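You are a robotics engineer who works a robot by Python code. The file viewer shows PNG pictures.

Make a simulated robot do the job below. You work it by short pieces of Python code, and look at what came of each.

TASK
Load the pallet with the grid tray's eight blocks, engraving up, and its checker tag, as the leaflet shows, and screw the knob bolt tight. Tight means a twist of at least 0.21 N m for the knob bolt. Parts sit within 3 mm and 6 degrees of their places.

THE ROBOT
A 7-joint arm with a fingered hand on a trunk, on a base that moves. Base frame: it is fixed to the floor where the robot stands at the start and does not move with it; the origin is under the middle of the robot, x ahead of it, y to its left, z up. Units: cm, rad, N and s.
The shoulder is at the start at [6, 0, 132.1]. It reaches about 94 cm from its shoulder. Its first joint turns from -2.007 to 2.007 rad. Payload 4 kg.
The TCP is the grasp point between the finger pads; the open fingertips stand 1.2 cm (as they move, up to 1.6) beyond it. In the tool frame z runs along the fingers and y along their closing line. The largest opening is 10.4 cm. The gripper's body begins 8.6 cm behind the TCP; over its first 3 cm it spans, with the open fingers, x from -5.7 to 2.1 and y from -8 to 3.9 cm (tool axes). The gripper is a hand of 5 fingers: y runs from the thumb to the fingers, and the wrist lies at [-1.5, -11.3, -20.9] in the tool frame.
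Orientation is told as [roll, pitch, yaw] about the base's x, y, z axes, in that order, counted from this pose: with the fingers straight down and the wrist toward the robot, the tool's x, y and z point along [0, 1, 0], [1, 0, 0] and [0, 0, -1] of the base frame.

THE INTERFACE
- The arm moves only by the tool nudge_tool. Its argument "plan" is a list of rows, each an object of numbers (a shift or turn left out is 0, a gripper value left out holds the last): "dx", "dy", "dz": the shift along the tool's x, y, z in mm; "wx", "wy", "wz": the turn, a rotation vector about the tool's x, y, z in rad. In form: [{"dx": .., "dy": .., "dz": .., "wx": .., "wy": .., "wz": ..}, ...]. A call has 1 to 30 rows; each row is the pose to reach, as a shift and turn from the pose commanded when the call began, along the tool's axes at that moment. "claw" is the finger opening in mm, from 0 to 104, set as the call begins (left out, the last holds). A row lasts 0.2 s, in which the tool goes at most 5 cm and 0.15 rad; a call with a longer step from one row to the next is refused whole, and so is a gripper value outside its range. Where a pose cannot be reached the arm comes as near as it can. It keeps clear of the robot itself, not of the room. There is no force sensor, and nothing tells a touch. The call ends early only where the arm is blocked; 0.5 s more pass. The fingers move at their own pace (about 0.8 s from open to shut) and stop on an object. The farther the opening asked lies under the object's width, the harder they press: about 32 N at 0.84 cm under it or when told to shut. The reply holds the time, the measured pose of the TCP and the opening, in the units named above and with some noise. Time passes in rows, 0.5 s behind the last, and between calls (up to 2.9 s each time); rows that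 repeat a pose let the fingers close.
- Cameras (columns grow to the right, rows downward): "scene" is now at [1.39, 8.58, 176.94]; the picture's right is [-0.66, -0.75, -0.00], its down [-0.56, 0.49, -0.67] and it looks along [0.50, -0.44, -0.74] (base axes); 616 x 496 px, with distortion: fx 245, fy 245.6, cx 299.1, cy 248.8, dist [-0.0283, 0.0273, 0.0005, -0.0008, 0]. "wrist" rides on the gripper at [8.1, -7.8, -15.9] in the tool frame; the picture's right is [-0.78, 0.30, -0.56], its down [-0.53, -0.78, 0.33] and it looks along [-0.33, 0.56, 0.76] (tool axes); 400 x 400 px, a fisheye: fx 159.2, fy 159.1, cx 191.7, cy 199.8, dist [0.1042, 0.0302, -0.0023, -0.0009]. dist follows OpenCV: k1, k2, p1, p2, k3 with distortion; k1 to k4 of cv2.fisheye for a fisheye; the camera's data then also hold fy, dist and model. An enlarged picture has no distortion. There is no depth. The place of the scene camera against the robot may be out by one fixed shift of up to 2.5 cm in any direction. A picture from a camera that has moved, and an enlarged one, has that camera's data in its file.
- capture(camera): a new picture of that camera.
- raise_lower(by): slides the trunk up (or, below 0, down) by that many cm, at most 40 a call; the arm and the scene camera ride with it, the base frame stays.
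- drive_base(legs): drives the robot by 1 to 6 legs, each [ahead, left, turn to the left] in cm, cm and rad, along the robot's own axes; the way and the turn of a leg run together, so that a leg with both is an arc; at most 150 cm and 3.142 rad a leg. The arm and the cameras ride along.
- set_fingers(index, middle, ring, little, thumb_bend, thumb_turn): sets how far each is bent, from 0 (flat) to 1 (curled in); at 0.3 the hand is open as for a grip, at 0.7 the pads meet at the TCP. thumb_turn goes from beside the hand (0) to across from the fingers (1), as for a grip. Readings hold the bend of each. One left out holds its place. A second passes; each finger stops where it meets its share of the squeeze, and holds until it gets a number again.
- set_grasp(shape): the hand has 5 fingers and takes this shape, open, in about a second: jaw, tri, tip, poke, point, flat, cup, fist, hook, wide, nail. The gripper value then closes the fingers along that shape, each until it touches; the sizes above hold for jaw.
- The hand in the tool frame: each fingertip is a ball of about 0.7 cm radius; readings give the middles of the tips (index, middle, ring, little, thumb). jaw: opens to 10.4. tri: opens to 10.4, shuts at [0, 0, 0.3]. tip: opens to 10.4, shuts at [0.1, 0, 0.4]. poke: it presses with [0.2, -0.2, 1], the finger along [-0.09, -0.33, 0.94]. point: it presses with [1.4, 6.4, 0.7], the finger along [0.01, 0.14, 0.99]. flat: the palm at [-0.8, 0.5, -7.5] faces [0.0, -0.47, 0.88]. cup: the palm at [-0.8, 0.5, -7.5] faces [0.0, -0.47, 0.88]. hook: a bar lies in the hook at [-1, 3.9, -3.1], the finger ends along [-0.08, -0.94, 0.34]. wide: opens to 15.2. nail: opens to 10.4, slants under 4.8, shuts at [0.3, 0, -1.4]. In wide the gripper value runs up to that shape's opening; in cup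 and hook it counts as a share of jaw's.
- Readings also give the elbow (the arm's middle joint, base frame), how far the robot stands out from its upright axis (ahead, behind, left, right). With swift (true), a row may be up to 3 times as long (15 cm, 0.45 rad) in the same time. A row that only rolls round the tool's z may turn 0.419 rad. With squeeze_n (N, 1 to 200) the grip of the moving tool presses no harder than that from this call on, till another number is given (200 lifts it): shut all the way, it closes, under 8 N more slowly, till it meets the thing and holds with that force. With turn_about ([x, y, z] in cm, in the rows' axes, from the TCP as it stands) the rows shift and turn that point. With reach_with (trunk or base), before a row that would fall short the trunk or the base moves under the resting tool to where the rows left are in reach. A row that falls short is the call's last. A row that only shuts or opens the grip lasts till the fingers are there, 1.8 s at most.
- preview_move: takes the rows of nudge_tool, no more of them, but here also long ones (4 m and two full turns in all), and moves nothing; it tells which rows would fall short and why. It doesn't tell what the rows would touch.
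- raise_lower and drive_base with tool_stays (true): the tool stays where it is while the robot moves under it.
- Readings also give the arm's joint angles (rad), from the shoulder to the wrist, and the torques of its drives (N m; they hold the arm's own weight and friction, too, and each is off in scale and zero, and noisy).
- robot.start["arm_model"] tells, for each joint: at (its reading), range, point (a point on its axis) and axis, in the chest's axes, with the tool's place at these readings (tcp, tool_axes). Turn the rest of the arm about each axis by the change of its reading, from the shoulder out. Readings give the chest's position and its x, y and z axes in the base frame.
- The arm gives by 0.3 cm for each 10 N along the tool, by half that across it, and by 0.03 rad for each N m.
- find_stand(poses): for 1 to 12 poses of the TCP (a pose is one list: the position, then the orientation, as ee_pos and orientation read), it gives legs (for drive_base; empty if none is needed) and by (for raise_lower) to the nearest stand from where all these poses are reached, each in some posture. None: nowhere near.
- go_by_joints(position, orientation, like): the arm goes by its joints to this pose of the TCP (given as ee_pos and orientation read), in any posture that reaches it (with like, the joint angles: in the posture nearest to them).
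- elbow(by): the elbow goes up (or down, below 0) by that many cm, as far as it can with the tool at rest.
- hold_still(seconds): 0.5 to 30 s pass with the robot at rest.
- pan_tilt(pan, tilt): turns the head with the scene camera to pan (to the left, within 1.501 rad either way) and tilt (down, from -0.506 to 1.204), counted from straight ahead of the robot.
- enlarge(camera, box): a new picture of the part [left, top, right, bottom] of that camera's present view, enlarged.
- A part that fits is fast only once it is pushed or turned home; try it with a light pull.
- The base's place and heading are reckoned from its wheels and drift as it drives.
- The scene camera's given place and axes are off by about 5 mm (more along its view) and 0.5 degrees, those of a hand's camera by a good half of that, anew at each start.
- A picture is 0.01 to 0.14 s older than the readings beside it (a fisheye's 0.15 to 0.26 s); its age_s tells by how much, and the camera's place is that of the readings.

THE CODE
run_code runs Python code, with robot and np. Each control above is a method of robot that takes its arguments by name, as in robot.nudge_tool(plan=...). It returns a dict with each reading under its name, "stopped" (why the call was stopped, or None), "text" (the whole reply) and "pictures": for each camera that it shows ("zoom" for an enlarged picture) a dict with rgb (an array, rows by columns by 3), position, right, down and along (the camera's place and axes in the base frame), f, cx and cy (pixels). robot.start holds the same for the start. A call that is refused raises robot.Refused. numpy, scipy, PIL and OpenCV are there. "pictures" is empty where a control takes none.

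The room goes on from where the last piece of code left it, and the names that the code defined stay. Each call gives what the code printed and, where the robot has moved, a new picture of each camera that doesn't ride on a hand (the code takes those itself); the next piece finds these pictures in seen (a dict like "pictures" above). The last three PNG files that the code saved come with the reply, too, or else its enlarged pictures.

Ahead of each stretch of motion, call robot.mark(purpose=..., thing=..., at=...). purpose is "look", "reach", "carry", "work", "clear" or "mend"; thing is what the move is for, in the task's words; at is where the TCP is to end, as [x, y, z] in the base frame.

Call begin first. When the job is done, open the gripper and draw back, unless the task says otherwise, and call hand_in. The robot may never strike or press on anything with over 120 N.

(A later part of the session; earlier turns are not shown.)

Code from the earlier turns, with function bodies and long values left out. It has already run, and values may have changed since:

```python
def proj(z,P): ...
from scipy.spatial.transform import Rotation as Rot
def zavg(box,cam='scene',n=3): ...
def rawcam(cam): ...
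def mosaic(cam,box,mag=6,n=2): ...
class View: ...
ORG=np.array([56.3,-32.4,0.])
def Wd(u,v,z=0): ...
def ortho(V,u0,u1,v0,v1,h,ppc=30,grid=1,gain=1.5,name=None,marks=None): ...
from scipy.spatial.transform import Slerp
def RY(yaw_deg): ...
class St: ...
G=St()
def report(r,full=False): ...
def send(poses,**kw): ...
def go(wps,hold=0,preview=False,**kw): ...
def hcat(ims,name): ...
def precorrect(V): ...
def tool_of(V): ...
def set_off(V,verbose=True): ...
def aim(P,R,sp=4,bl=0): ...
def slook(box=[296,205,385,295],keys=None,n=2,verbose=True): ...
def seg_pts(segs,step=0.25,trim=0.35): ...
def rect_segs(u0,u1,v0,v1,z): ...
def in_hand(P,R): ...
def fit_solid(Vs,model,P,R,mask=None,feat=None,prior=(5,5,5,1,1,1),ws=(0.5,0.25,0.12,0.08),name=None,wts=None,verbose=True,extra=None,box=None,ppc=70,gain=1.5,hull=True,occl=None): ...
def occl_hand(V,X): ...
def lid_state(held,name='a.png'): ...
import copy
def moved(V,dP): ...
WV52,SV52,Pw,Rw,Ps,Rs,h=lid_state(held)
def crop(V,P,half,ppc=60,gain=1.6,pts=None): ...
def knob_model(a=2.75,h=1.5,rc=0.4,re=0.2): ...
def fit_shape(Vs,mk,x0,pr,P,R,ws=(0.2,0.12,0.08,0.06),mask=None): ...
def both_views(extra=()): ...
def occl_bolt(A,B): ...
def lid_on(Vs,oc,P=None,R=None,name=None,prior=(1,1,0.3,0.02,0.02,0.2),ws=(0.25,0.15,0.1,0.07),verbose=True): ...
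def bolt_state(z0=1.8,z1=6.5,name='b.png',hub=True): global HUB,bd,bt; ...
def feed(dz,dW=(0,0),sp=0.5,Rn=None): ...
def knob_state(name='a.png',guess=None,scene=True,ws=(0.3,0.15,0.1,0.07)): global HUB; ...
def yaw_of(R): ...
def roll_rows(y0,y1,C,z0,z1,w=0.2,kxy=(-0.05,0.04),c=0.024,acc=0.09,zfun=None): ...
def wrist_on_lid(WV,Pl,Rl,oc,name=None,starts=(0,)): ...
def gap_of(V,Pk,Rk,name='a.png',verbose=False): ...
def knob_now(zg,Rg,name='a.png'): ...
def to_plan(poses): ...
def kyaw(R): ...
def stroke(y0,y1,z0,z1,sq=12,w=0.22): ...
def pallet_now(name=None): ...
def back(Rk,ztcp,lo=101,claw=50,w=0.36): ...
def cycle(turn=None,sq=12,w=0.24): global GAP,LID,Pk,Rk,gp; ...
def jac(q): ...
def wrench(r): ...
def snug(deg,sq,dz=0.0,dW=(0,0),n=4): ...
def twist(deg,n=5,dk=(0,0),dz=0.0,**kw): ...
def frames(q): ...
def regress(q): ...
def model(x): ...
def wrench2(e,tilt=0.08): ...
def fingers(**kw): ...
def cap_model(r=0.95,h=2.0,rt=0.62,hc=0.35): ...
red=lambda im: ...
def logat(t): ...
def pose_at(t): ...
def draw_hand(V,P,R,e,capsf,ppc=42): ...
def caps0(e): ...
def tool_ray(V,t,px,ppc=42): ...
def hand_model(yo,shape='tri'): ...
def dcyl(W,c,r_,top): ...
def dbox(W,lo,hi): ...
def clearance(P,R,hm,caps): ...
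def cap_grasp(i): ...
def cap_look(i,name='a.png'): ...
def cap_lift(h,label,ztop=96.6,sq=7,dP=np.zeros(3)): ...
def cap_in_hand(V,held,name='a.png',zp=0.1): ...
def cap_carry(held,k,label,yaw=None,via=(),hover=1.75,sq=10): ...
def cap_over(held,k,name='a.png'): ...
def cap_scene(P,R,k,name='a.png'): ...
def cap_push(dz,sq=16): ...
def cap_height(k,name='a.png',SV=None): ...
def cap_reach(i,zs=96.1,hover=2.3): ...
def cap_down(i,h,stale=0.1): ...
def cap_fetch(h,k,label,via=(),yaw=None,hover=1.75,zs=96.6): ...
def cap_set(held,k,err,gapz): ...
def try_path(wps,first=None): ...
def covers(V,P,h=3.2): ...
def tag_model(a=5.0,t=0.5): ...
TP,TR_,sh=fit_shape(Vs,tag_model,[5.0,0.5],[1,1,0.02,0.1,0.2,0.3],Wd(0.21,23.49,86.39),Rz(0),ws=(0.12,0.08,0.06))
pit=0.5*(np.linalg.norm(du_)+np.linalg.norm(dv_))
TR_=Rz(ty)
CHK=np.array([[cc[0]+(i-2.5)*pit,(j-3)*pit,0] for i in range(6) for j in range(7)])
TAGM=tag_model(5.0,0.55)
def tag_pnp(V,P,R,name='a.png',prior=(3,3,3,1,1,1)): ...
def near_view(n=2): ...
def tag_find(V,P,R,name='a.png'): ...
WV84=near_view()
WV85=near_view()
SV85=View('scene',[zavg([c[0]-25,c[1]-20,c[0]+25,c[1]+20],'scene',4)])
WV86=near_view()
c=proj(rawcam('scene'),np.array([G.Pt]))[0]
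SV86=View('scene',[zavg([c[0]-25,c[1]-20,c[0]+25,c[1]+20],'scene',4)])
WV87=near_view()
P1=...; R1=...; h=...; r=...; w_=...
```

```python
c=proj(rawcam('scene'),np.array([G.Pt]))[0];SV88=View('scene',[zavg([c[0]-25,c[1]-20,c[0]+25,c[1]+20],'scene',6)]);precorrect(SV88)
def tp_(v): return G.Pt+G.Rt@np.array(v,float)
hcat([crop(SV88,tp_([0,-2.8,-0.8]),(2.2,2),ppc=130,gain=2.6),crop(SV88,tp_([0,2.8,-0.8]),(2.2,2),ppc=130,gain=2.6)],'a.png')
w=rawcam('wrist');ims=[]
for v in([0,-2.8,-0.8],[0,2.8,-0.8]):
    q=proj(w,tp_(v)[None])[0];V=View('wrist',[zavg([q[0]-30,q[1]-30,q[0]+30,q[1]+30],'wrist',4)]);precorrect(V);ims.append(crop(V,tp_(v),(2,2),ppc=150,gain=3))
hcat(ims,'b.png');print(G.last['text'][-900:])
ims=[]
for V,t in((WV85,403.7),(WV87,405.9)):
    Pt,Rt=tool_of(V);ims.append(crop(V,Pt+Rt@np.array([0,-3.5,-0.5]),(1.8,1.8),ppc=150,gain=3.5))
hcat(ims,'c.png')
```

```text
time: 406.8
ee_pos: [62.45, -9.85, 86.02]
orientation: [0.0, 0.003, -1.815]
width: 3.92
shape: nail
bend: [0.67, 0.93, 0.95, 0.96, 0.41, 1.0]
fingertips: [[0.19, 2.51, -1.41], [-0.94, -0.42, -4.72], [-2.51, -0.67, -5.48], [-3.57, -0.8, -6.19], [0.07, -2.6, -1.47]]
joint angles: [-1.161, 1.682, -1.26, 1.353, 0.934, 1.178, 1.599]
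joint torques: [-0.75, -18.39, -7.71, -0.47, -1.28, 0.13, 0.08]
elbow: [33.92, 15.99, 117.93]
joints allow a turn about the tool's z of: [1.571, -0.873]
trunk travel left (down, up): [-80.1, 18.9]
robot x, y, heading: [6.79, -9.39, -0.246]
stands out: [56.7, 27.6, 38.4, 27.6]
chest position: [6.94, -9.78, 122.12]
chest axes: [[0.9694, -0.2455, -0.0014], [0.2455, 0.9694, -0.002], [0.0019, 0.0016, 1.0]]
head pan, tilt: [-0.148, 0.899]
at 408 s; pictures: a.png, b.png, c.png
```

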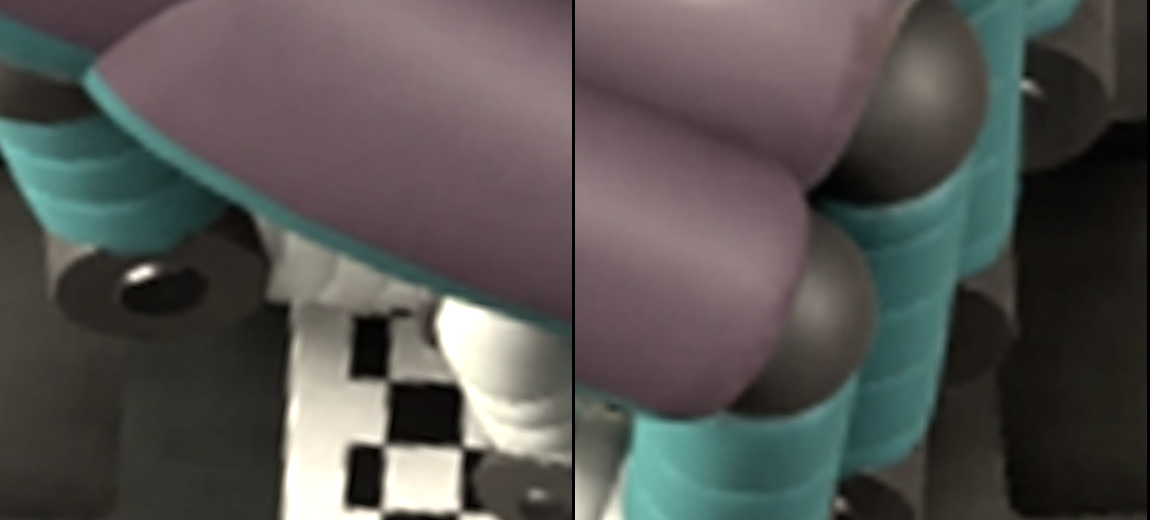

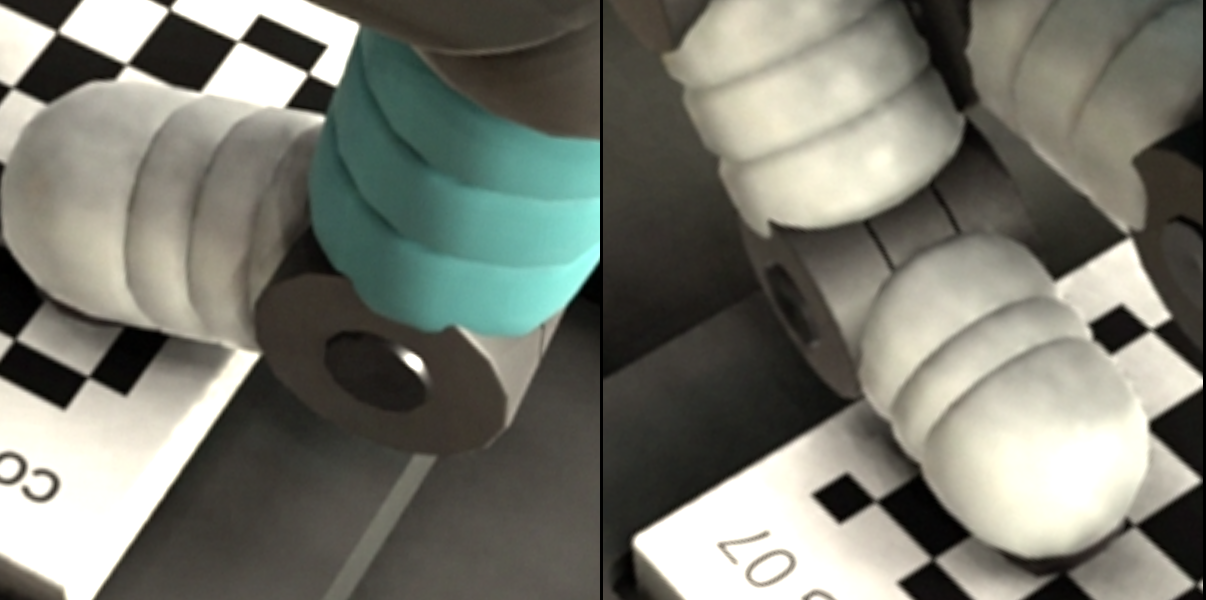

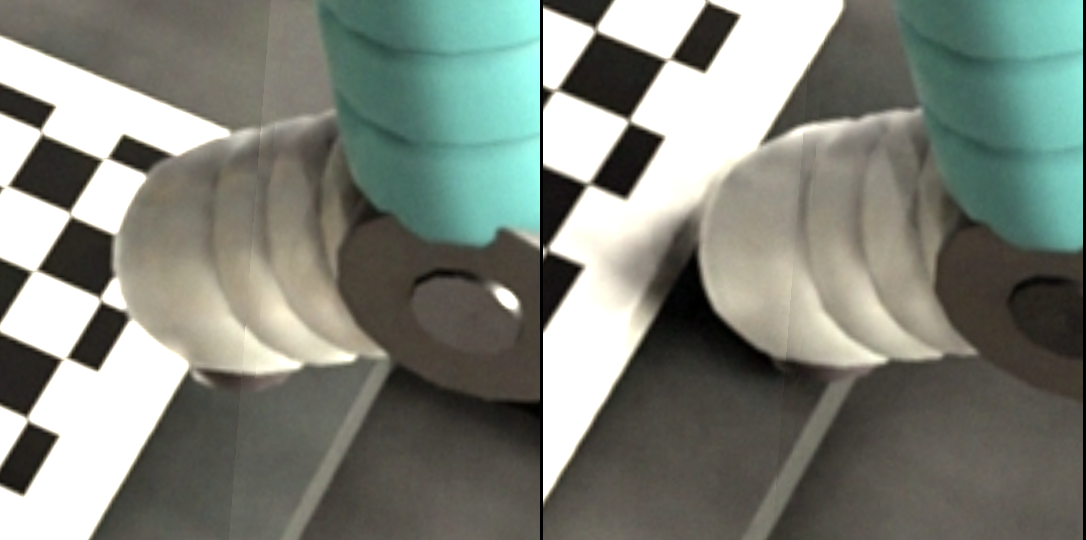

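```python
V=near_view();P1,R1=tag_find(V,P1,R1,None)
SV89=slook(box=[255,245,330,300],keys=['tag'],verbose=False);precorrect(SV89)
Ps_,Rs_=fit_solid([SV89],TAGM,TP,TR_,prior=(1,1,0.002,1e-4,1e-4,0.1),ws=(0.2,0.1,0.06),occl=occl_hand)
V84=copy.copy(WV84);Pq,Rq=tag_find(V84,P1,R1,None);V84.p=V84.p+np.r_[Ps_[:2],86.38]-Pq
hcat([ortho(SV52,-4,5,18,36,85.83,ppc=45,gain=3.2)],'a.png');hcat([ortho(V84,-4,5,18,30,85.83,ppc=70,gain=3.2)],'b.png')
```

```text
tag W [ 0.472 23.466 86.591] up [-0.0109 -0.0105  0.9999] yaw -0.50 corners 30 False res 0.0074
fit W [ 0.217 23.602 86.379] up [ 0. -0.  1.] yaw -0.13 med res [0.009] inl [0.97] n [131]
tag W [ 0.38  23.376 86.572] up [-0.0053  0.0044  1.    ] yaw -0.13 corners 42 True res 0.0009
at 408 s; pictures: a.png, b.png
```

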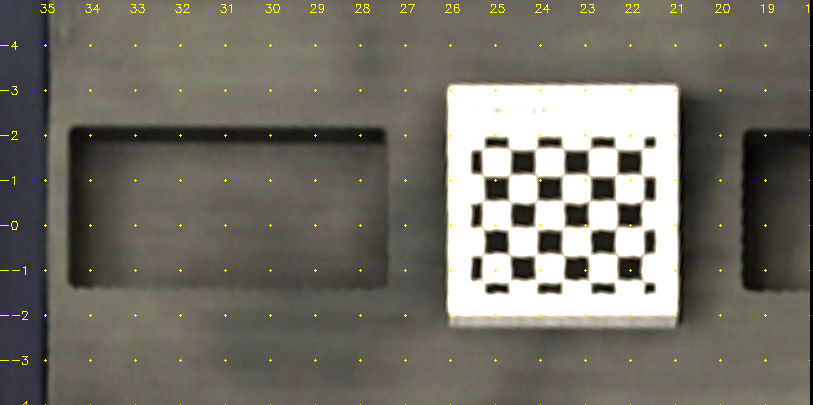

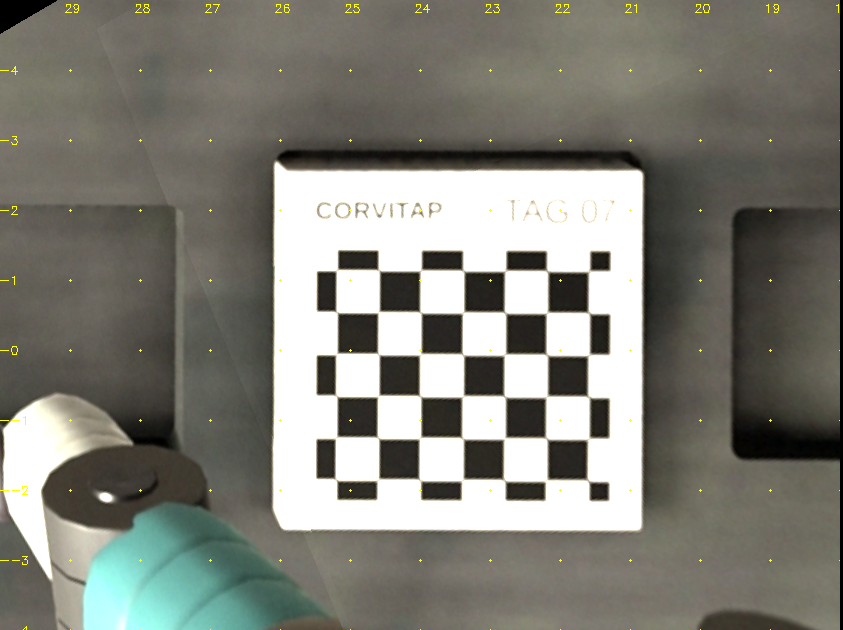

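```python
G.off=Wd(-0.08,0.24,0.22)-ORG;G.roff=Rot.from_rotvec([0.002,-0.001,0.001]).as_matrix()
R=RY(-90.1)@Rot.from_rotvec([-0.04,0,0]).as_matrix();Pg=Wd(0.24,25.15,86.82)
robot.mark(purpose='mend',thing='checker tag, missed grip',at=(Pg+[0,0,1.8]).round(1).tolist())
r=go([(G.P+[0,0,1.2],G.R,1.2,0.5),aim(Pg+[0,0,1.8],R,1.4)])
r=robot.set_grasp(shape='tri');G.last=r;report(r)
robot.mark(purpose='reach',thing='checker tag',at=Pg.round(1).tolist())
r=go([aim(Pg+[0,0,1.0],R,0.4),aim(Pg,R,0.45)],claw=85);print(r['fingertips'],r['bend']);w_=wrench2(r)
def near_view(n=2,box=[120,165,245,300]):
    V=View('wrist',mosaic('wrist',box,4.5,n));precorrect(V);set_off(V,False);return V
WV90=near_view();P1,R1=tag_find(WV90,Wd(0.35,23.5,86.5),TR_);h=in_hand(P1,R1);print('tag in tool',h[0].round(3),'up',h[1][:,2].round(3))
def tip_heights(h,r):
    for nm,t in zip(('index','middle','thumb'),np.array(r['fingertips'])[[0,1,4]]): print(nm,'in the tag frame (u,v,z over its top)',(h[1].T@(t-h[0])).round(2))
tip_heights(h,r)
```

```text
t 409.7 W [ 0.39 25.04 88.5 ] read-cmd(W) [0.07 0.13 0.1 ] rot [ 0.001 -0.002  0.005] w 0.0 stopped None
  tips [[0.33, 0.4, -1.41], [-0.86, -0.25, -5.57], [0.33, -0.75, -1.6]] q [-1.189, 1.66, -1.297, 1.321, 0.871, 1.253, 1.644] chest z 122.12
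t 410.6 W [ 0.38 25.05 88.51] read-cmd(W) [0.06 0.14 0.11] rot [ 0.001 -0.002  0.005] w 9.35 stopped None
  tips [[0.85, 5.38, 0.42], [-0.87, 5.0, 0.36], [0.04, -5.54, 0.35]] q [-1.19, 1.66, -1.297, 1.323, 0.871, 1.253, 1.644] chest z 122.12
t 412.4 W [ 0.29 25.16 86.91] read-cmd(W) [-0.03  0.25  0.31] rot [-0.006 -0.     0.004] w 8.57 stopped None
  tips [[0.86, 4.98, 0.43], [-0.87, 5.0, 0.36], [-0.07, -4.94, 0.32]] q [-1.187, 1.707, -1.295, 1.297, 0.904, 1.248, 1.662] chest z 122.49
[[0.86, 4.98, 0.43], [-0.87, 5.0, 0.36], [-2.5, -0.68, -5.57], [-3.56, -0.89, -6.21], [-0.07, -4.94, 0.32]] [0.37, 0.37, 0.95, 0.96, 0.37, 0.98]
412.4 w 8.57 F [ 0.6  1.4 -3.8] M [ 0.03  0.01 -0.12] about the bolt -0.19 +- 0.07
tag W [ 0.354 23.592 86.551] up [-0.0019  0.0021  1.    ] yaw -0.13 corners 42 True res 0.0009
tag in tool [0.149 1.563 0.485] up [-0.002  0.042 -0.999]
index in the tag frame (u,v,z over its top) [ 0.72 -3.41  0.2 ]
middle in the tag frame (u,v,z over its top) [-1.01 -3.43  0.27]
thumb in the tag frame (u,v,z over its top) [-0.24  6.5  -0.11]
at 412 s; pictures: scene, a.png
```

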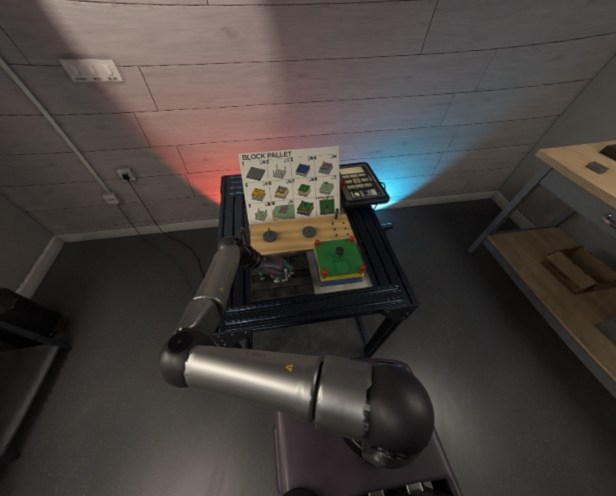

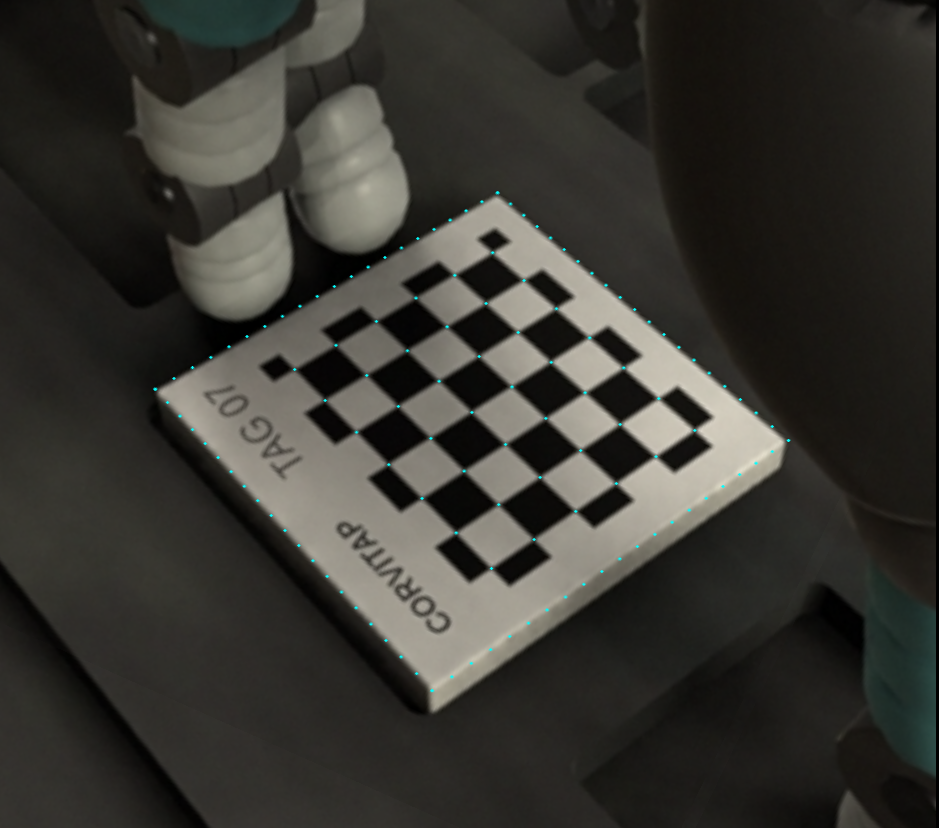

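```python
robot.mark(purpose='carry',thing='checker tag',at=(G.P+G.off).round(1).tolist())
Pn=G.P+[0,0,0.15]+(Wd(0.06,0,0)-ORG)
r=send([(Pn,G.R)]*8,claw=0,squeeze_n=5);print(r['fingertips'],r['bend']);w_=wrench2(r)
WV91=near_view();P1,R1=tag_find(WV91,G.Pt+G.Rt@np.array([0.1,0.1,0.5]),TR_);h=in_hand(P1,R1);print('tag in tool',h[0].round(3),'up',h[1][:,2].round(3));tip_heights(h,r)
```

```text
t 414.6 W [ 0.31 25.1  87.03] read-cmd(W) [-0.07  0.19  0.28] rot [-0.004 -0.003  0.004] w 6.58 stopped None
  tips [[0.92, 4.78, 0.37], [-0.94, 4.68, 0.29], [0.14, -3.07, 0.36]] q [-1.185, 1.705, -1.293, 1.297, 0.906, 1.248, 1.66] chest z 122.48
[[0.92, 4.78, 0.37], [-0.94, 4.68, 0.29], [-2.5, -0.68, -5.57], [-3.56, -0.89, -6.21], [0.14, -3.07, 0.36]] [0.39, 0.4, 0.95, 0.96, 0.48, 1.0]
414.6 w 6.58 F [ 0.2  1.6 -0.9] M [ 0.02  0.01 -0.  ] about the bolt 0.03 +- 0.07
tag W [ 0.576 25.527 86.935] up [-0.0422  0.0508  0.9978] yaw 1.21 corners 33 False res 0.0126
tag in tool [ 0.261 -0.34   0.055] up [-0.042 -0.008 -0.999]
index in the tag frame (u,v,z over its top) [ 0.55 -5.13 -0.38]
middle in the tag frame (u,v,z over its top) [-1.3  -5.   -0.23]
thumb in the tag frame (u,v,z over its top) [-0.08  2.73 -0.28]
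at 415 s; pictures: scene, a.png
```

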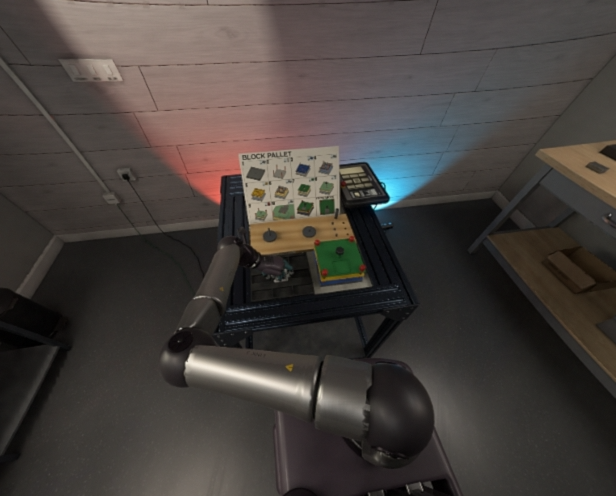

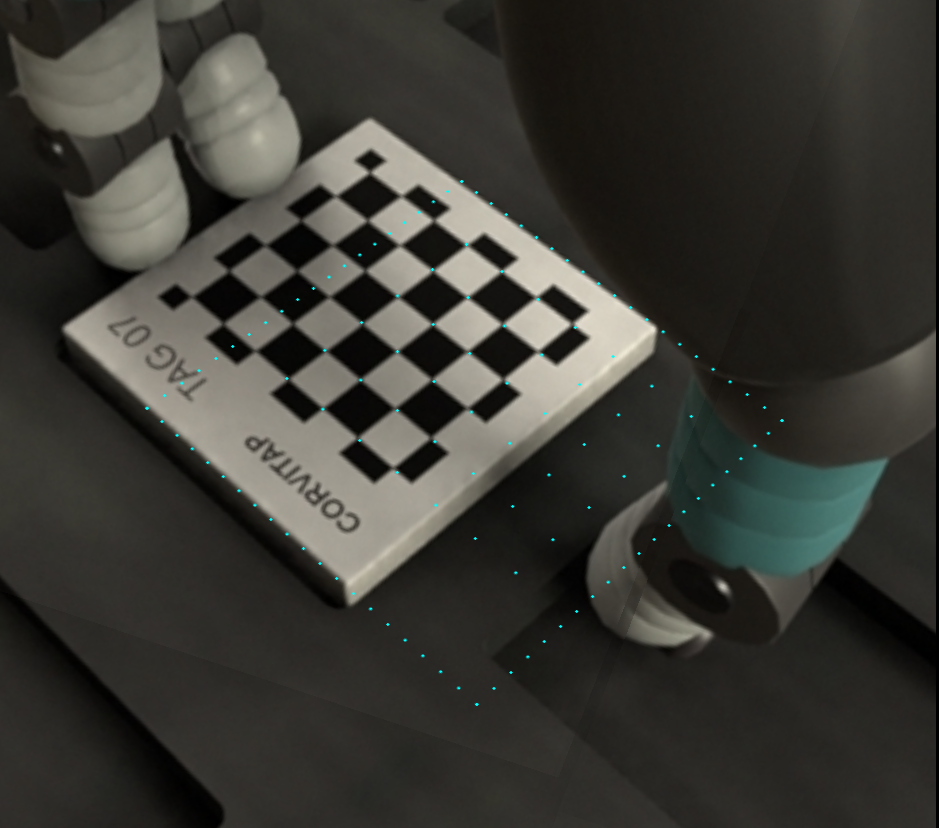

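```python
WV92=near_view();P1,R1=tag_find(WV92,G.Pt+G.Rt@np.array([0.1,1.5,0.6]),TR_);h=in_hand(P1,R1);print('tag in tool',h[0].round(3),'up',h[1][:,2].round(3));tip_heights(h,r)
print(robot.preview_move(plan=[{'dz':0}])['text'])
```

```text
tag W [ 0.384 23.534 86.586] up [-0.001   0.0018  1.    ] yaw -0.19 corners 42 True res 0.0011
tag in tool [0.068 1.636 0.488] up [-0.001  0.041 -0.999]
index in the tag frame (u,v,z over its top) [ 0.86 -3.13  0.25]
middle in the tag frame (u,v,z over its top) [-1.   -3.04  0.32]
thumb in the tag frame (u,v,z over its top) [ 0.05  4.71 -0.06]
every row is in reach
fingertips at the last pose, as now bent (base frame): [[62.4, -13.0, 86.8], [60.7, -12.5, 86.9], [60.5, -6.6, 92.4], [59.5, -6.3, 93.1], [63.4, -5.6, 86.6]]
at 415 s; pictures: scene, a.png
```

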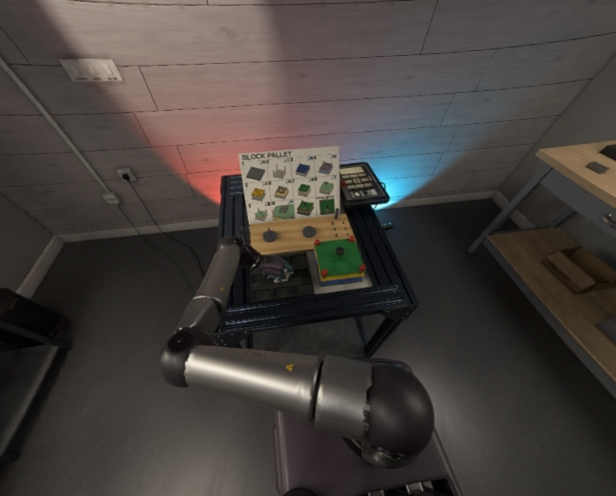

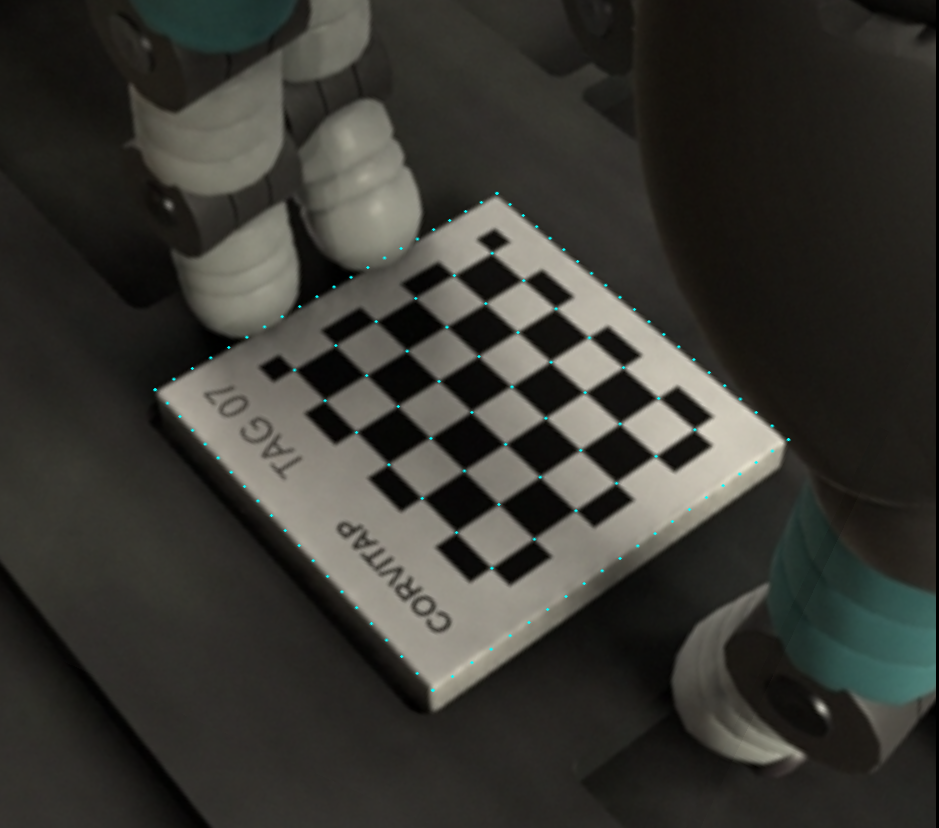

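```python
r=send([(G.P,G.R)]*5);print(r['fingertips'],r['bend']);w_=wrench2(r)
def tag_scan(V,ys,name='a.png',z=0.5,R=None):
    best=None;R=TR_ if R is None else R
    for y in ys:
        P=G.Pt+G.Rt@np.array([0.07,y,z]);X=(CHK+[pit/2,pit/2,0])[[i*7+j for i in range(5) for j in range(6)]];sgn=np.array([(-1)**(i+j) for i in range(5) for j in range(6)])
        E=seg_pts(rect_segs(-2.3,2.3,-2.3,2.3,0),step=0.3,trim=0)[0];s=abs((V.sample(X@R.T+P)[0].mean(1)*sgn).mean())+V.sample(E@R.T+P)[0].mean()
        if best is None or s>best[0]: best=(s,P)
    return tag_find(V,best[1],R,name)
WV93=near_view();P1,R1=tag_scan(WV93,np.arange(-0.5,1.8,0.08));h=in_hand(P1,R1);print('tag in tool',h[0].round(3),'up',h[1][:,2].round(3));tip_heights(h,r)
```

```text
t 417.1 W [ 0.25 25.04 87.15] read-cmd(W) [-0.13  0.13  0.4 ] rot [-0.004 -0.003  0.002] w 5.79 stopped None
  tips [[0.87, 4.52, 0.48], [-0.95, 4.5, 0.4], [0.01, -2.19, 0.16]] q [-1.183, 1.703, -1.295, 1.299, 0.904, 1.248, 1.66] chest z 122.48
[[0.87, 4.52, 0.48], [-0.95, 4.5, 0.4], [-2.56, -0.53, -6.29], [-3.6, -0.69, -6.92], [0.01, -2.19, 0.16]] [0.41, 0.41, 1.0, 1.0, 0.57, 1.0]
417.1 w 5.79 F [ 0.8  3.  -2.9] M [-0.01  0.01 -0.09] about the bolt -0.15 +- 0.07
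tag W [ 0.452 23.455 86.519] up [-0.0011  0.0025  1.    ] yaw -0.20 corners 42 True res 0.0010
tag in tool [0.061 1.549 0.563] up [-0.     0.042 -0.999]
index in the tag frame (u,v,z over its top) [ 0.82 -2.96  0.21]
middle in the tag frame (u,v,z over its top) [-1.   -2.94  0.29]
thumb in the tag frame (u,v,z over its top) [-0.06  3.75  0.25]
at 417 s; pictures: scene, a.png
```

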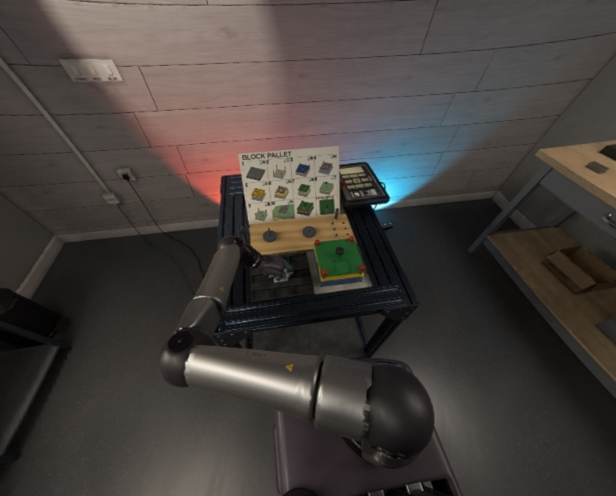

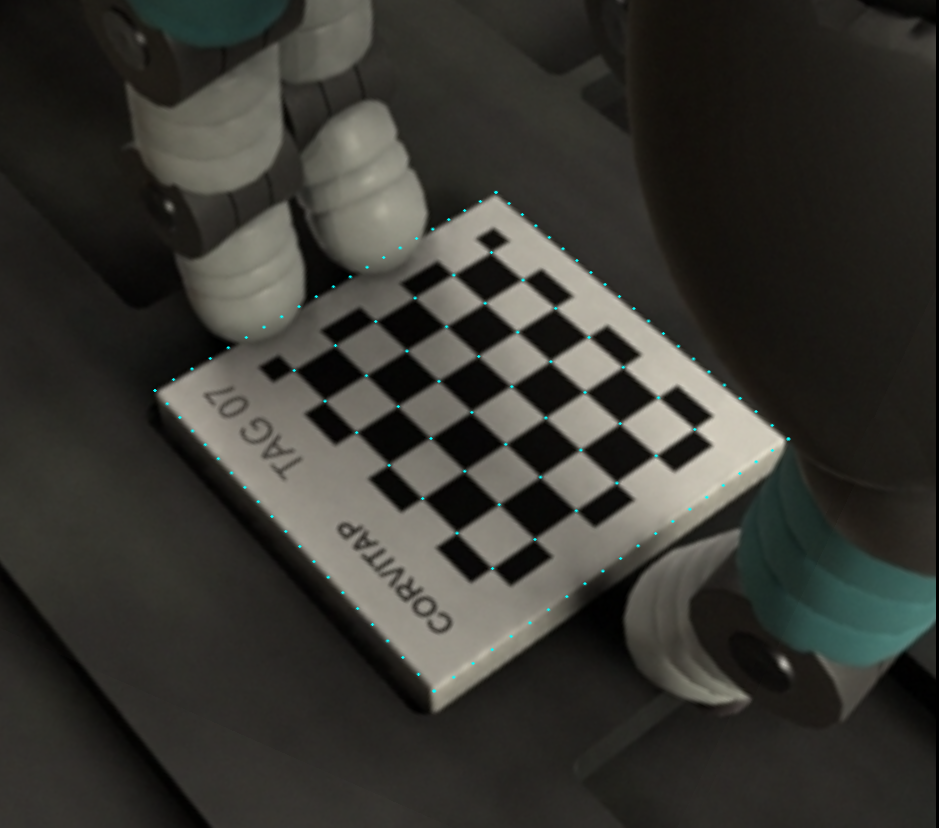

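```python
r=send([(G.P,G.R)]*3);print(r['fingertips'],r['bend']);w_=wrench2(r)
WV94=near_view();P1,R1=tag_scan(WV94,np.arange(1.0,1.8,0.08));h=in_hand(P1,R1);print('tag in tool',h[0].round(3),'up',h[1][:,2].round(3));tip_heights(h,r)
w=rawcam('wrist');ims=[]
for v in([2.5,2.5,-0.4],[2.5,-2.5,-0.4]):
    X=P1+R1@np.array(v);q=proj(w,X[None])[0];V=View('wrist',[zavg([q[0]-25,q[1]-25,q[0]+25,q[1]+25],'wrist',5)]);precorrect(V);ims.append(crop(V,X,(1.2,1.2),ppc=230,gain=4))
hcat(ims,'b.png')
```

```text
t 420.1 W [ 0.25 25.04 87.15] read-cmd(W) [-0.13  0.13  0.4 ] rot [-0.004 -0.001  0.002] w 5.75 stopped None
  tips [[0.87, 4.52, 0.48], [-0.95, 4.5, 0.4], [0.01, -2.19, 0.16]] q [-1.183, 1.703, -1.295, 1.297, 0.904, 1.248, 1.66] chest z 122.48
[[0.87, 4.52, 0.48], [-0.95, 4.5, 0.4], [-2.49, -0.54, -6.43], [-3.71, -0.58, -6.92], [0.01, -2.19, 0.16]] [0.41, 0.41, 1.0, 1.0, 0.57, 1.0]
420.1 w 5.75 F [ 0.5  3.4 -2.7] M [ 0.02  0.01 -0.01] about the bolt 0.01 +- 0.07
tag W [ 0.453 23.454 86.514] up [-0.0011  0.002   1.    ] yaw -0.21 corners 42 True res 0.0010
tag in tool [0.062 1.55  0.564] up [-0.     0.043 -0.999]
index in the tag frame (u,v,z over its top) [ 0.82 -2.96  0.21]
middle in the tag frame (u,v,z over its top) [-1.   -2.94  0.29]
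thumb in the tag frame (u,v,z over its top) [-0.06  3.75  0.24]
at 423 s; pictures: scene, a.png, b.png
```

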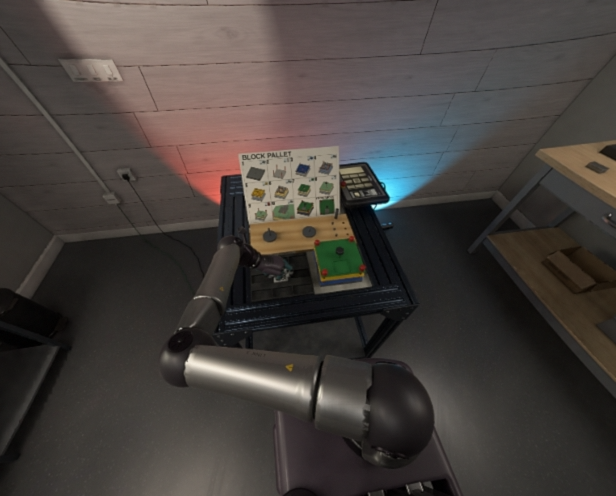

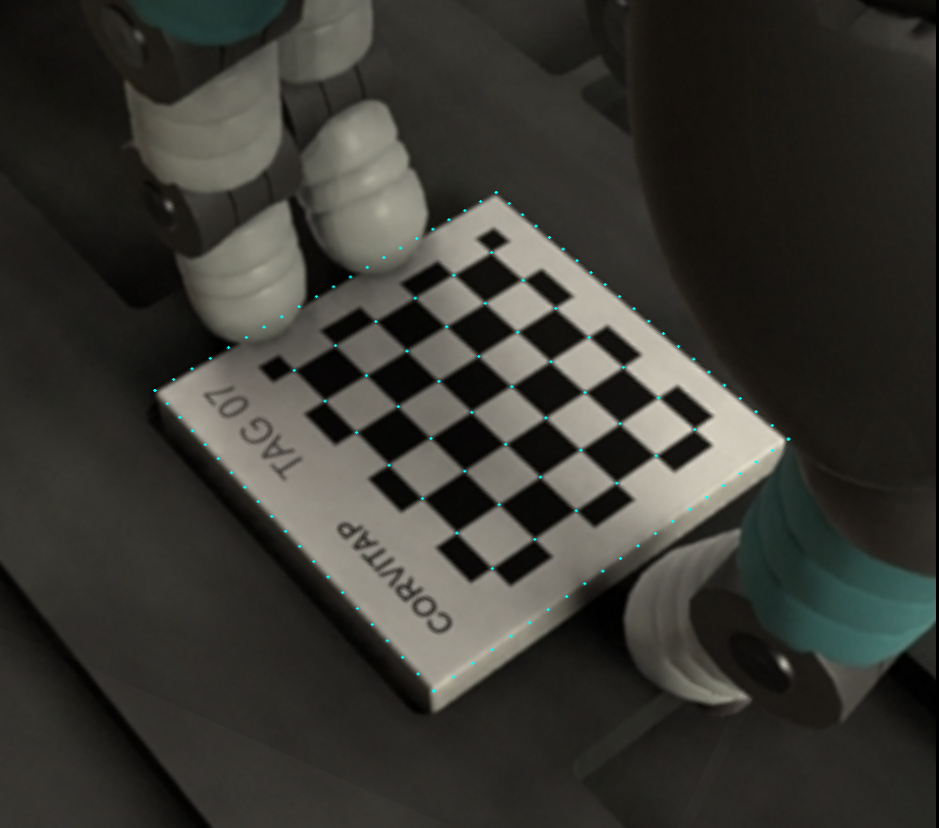

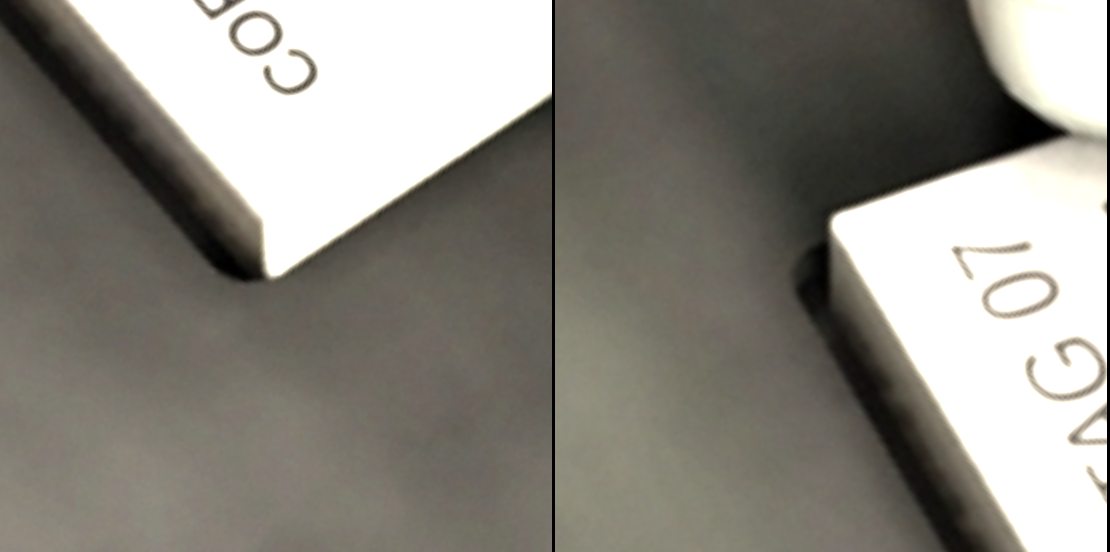

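```python
robot.mark(purpose='mend',thing='checker tag, thumb stalled on the tray',at=(G.P+G.off).round(1).tolist())
piv=np.array([0,4.1,0.75]);Rn=G.R@Rot.from_rotvec([0.042,0,0]).as_matrix();Pn=G.P+G.R@piv-Rn@piv;print(Pn-G.P)
sl=Slerp([0,1],Rot.from_matrix([G.R,Rn]))
r=send([(G.P+(Pn-G.P)*s,sl(s).as_matrix()) for s in(0.4,0.8,1,1,1,1)]);print(r['fingertips'],r['bend']);w_=wrench2(r)
WV95=near_view();P1,R1=tag_scan(WV95,np.arange(1.0,1.8,0.08),z=0.7);h=in_hand(P1,R1);print('tag in tool',h[0].round(3),'up',h[1][:,2].round(3));tip_heights(h,r)
```

```text
[-0.00674727 -0.02701351  0.17281588]
t 424.3 W [ 0.43 24.82 87.27] read-cmd(W) [ 0.05 -0.07  0.35] rot [-0.005  0.001 -0.   ] w 5.32 stopped None
  tips [[0.93, 4.27, 0.44], [-0.86, 4.33, 0.39], [-0.01, -1.86, 0.18]] q [-1.176, 1.679, -1.283, 1.325, 0.923, 1.225, 1.628] chest z 122.48
[[0.93, 4.27, 0.44], [-0.86, 4.33, 0.39], [-2.49, -0.54, -6.43], [-3.71, -0.58, -6.92], [-0.01, -1.86, 0.18]] [0.42, 0.43, 1.0, 1.0, 0.6, 1.0]
424.3 w 5.32 F [ 1.5  4.7 -2.2] M [ 0.03 -0.01  0.01] about the bolt -0.11 +- 0.07
tag W [ 0.29  23.539 86.618] up [-0.0015  0.0007  1.    ] yaw -0.17 corners 42 True res 0.0014
tag in tool [0.026 1.42  0.707] up [-0.002  0.003 -1.   ]
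index in the tag frame (u,v,z over its top) [ 0.91 -2.85  0.27]
middle in the tag frame (u,v,z over its top) [-0.88 -2.91  0.33]
thumb in the tag frame (u,v,z over its top) [-0.04  3.28  0.52]
at 425 s; pictures: scene, a.png
```

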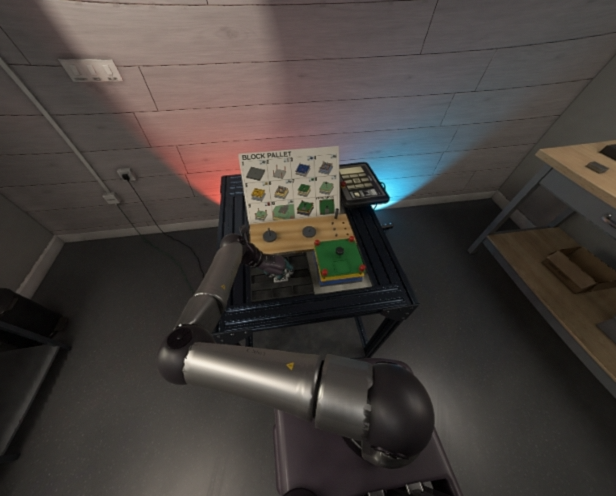

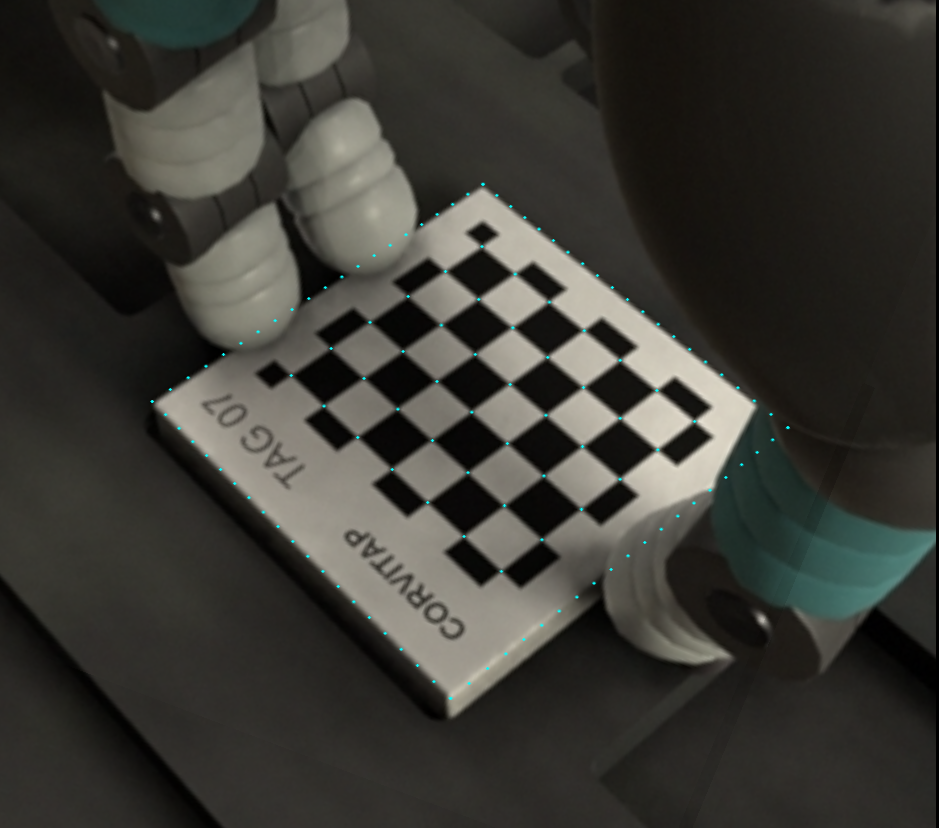

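```python
robot.mark(purpose='mend',thing='checker tag, grip afresh',at=(G.P+G.off+Wd(0,-1.45,0)-ORG).round(1).tolist())
Pn=G.P+Wd(0.0,-1.55,-0.02)-ORG
r=send([(G.P+(Pn-G.P)*s,G.R) for s in(0.3,0.75,0.97,1,1)],claw=70);print(r['fingertips'],r['bend']);w_=wrench2(r)
WV96=near_view();P1,R1=tag_scan(WV96,np.arange(-0.6,0.6,0.08),z=0.65);h=in_hand(P1,R1);print('tag in tool',h[0].round(3),'up',h[1][:,2].round(3));tip_heights(h,r)
```

```text
t 426.0 W [ 0.4  23.55 87.18] read-cmd(W) [0.02 0.22 0.28] rot [-0.002 -0.     0.003] w 7.06 stopped None
  tips [[0.76, 4.18, 0.35], [-0.83, 4.08, 0.44], [-0.02, -4.21, 0.4]] q [-1.168, 1.674, -1.274, 1.356, 0.927, 1.196, 1.597] chest z 122.48
[[0.76, 4.18, 0.35], [-0.83, 4.08, 0.44], [-2.5, -0.66, -5.52], [-3.63, -0.75, -6.14], [-0.02, -4.21, 0.4]] [0.43, 0.44, 0.95, 0.96, 0.42, 0.99]
426.0 w 7.06 F [-0.1 -0.4 -3.3] M [ 0.03  0.02 -0.06] about the bolt -0.07 +- 0.07
tag W [ 0.37  23.349 86.5  ] up [-0.0017  0.0012  1.    ] yaw -0.15 corners 42 True res 0.0010
tag in tool [0.05  0.147 0.635] up [-0.003 -0.001 -1.   ]
index in the tag frame (u,v,z over its top) [ 0.73 -4.03  0.28]
middle in the tag frame (u,v,z over its top) [-0.86 -3.94  0.2 ]
thumb in the tag frame (u,v,z over its top) [-0.09  4.36  0.24]
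at 426 s; pictures: scene, a.png
```

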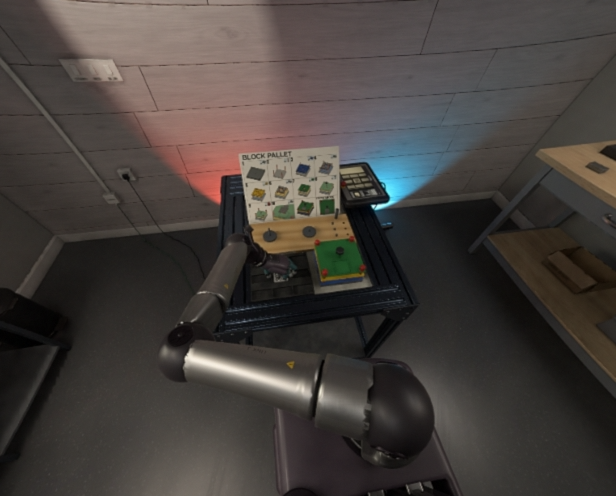

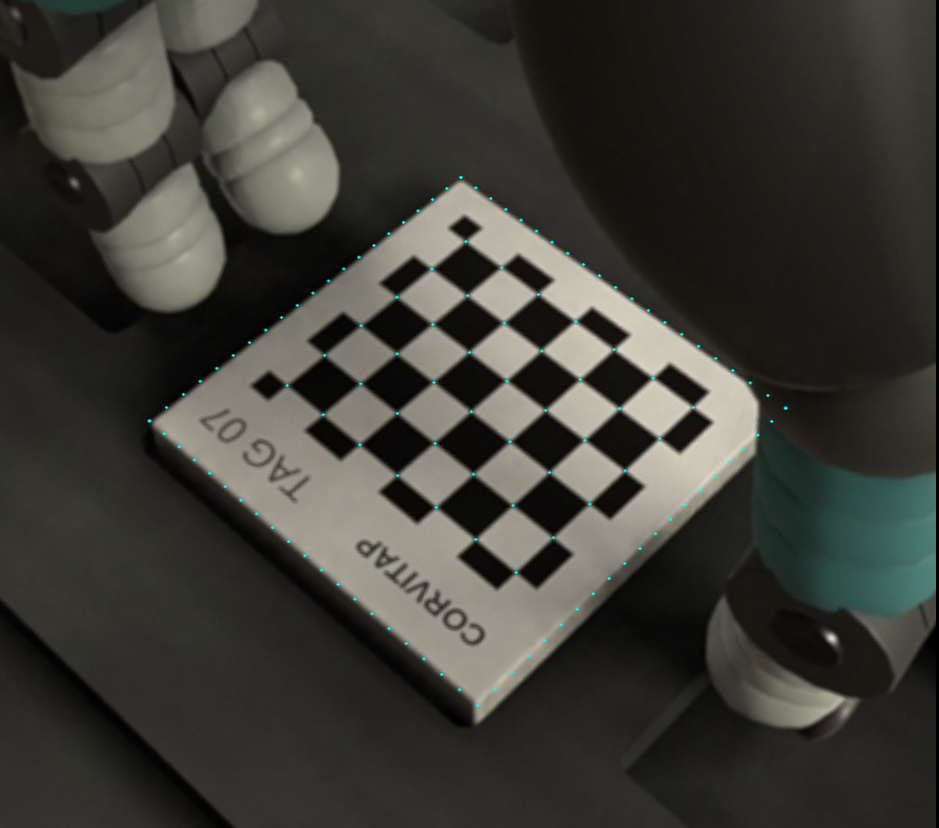

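```python
import inspect
V=near_view()
print(h)
TPn,TRn=tag_find(V,G.Pt+G.Rt@h[0],G.Rt@h[1],'a.png')
h=in_hand(TPn,TRn);print(h[0].round(3));tip_heights(h,G.last)
```

```text
(array([0.04986527, 0.14680161, 0.63541982]), array([[ 0.99998718,  0.00382268, -0.00331951],
       [ 0.00381989, -0.99999235, -0.00084632],
       [-0.00332272,  0.00083362, -0.99999413]]))
tag W [ 0.37  23.349 86.5  ] up [-0.0017  0.0012  1.    ] yaw -0.15 corners 42 True res 0.0010
[0.05  0.147 0.636]
index in the tag frame (u,v,z over its top) [ 0.73 -4.03  0.28]
middle in the tag frame (u,v,z over its top) [-0.86 -3.94  0.2 ]
thumb in the tag frame (u,v,z over its top) [-0.09  4.36  0.24]
at 426 s; pictures: a.png
```

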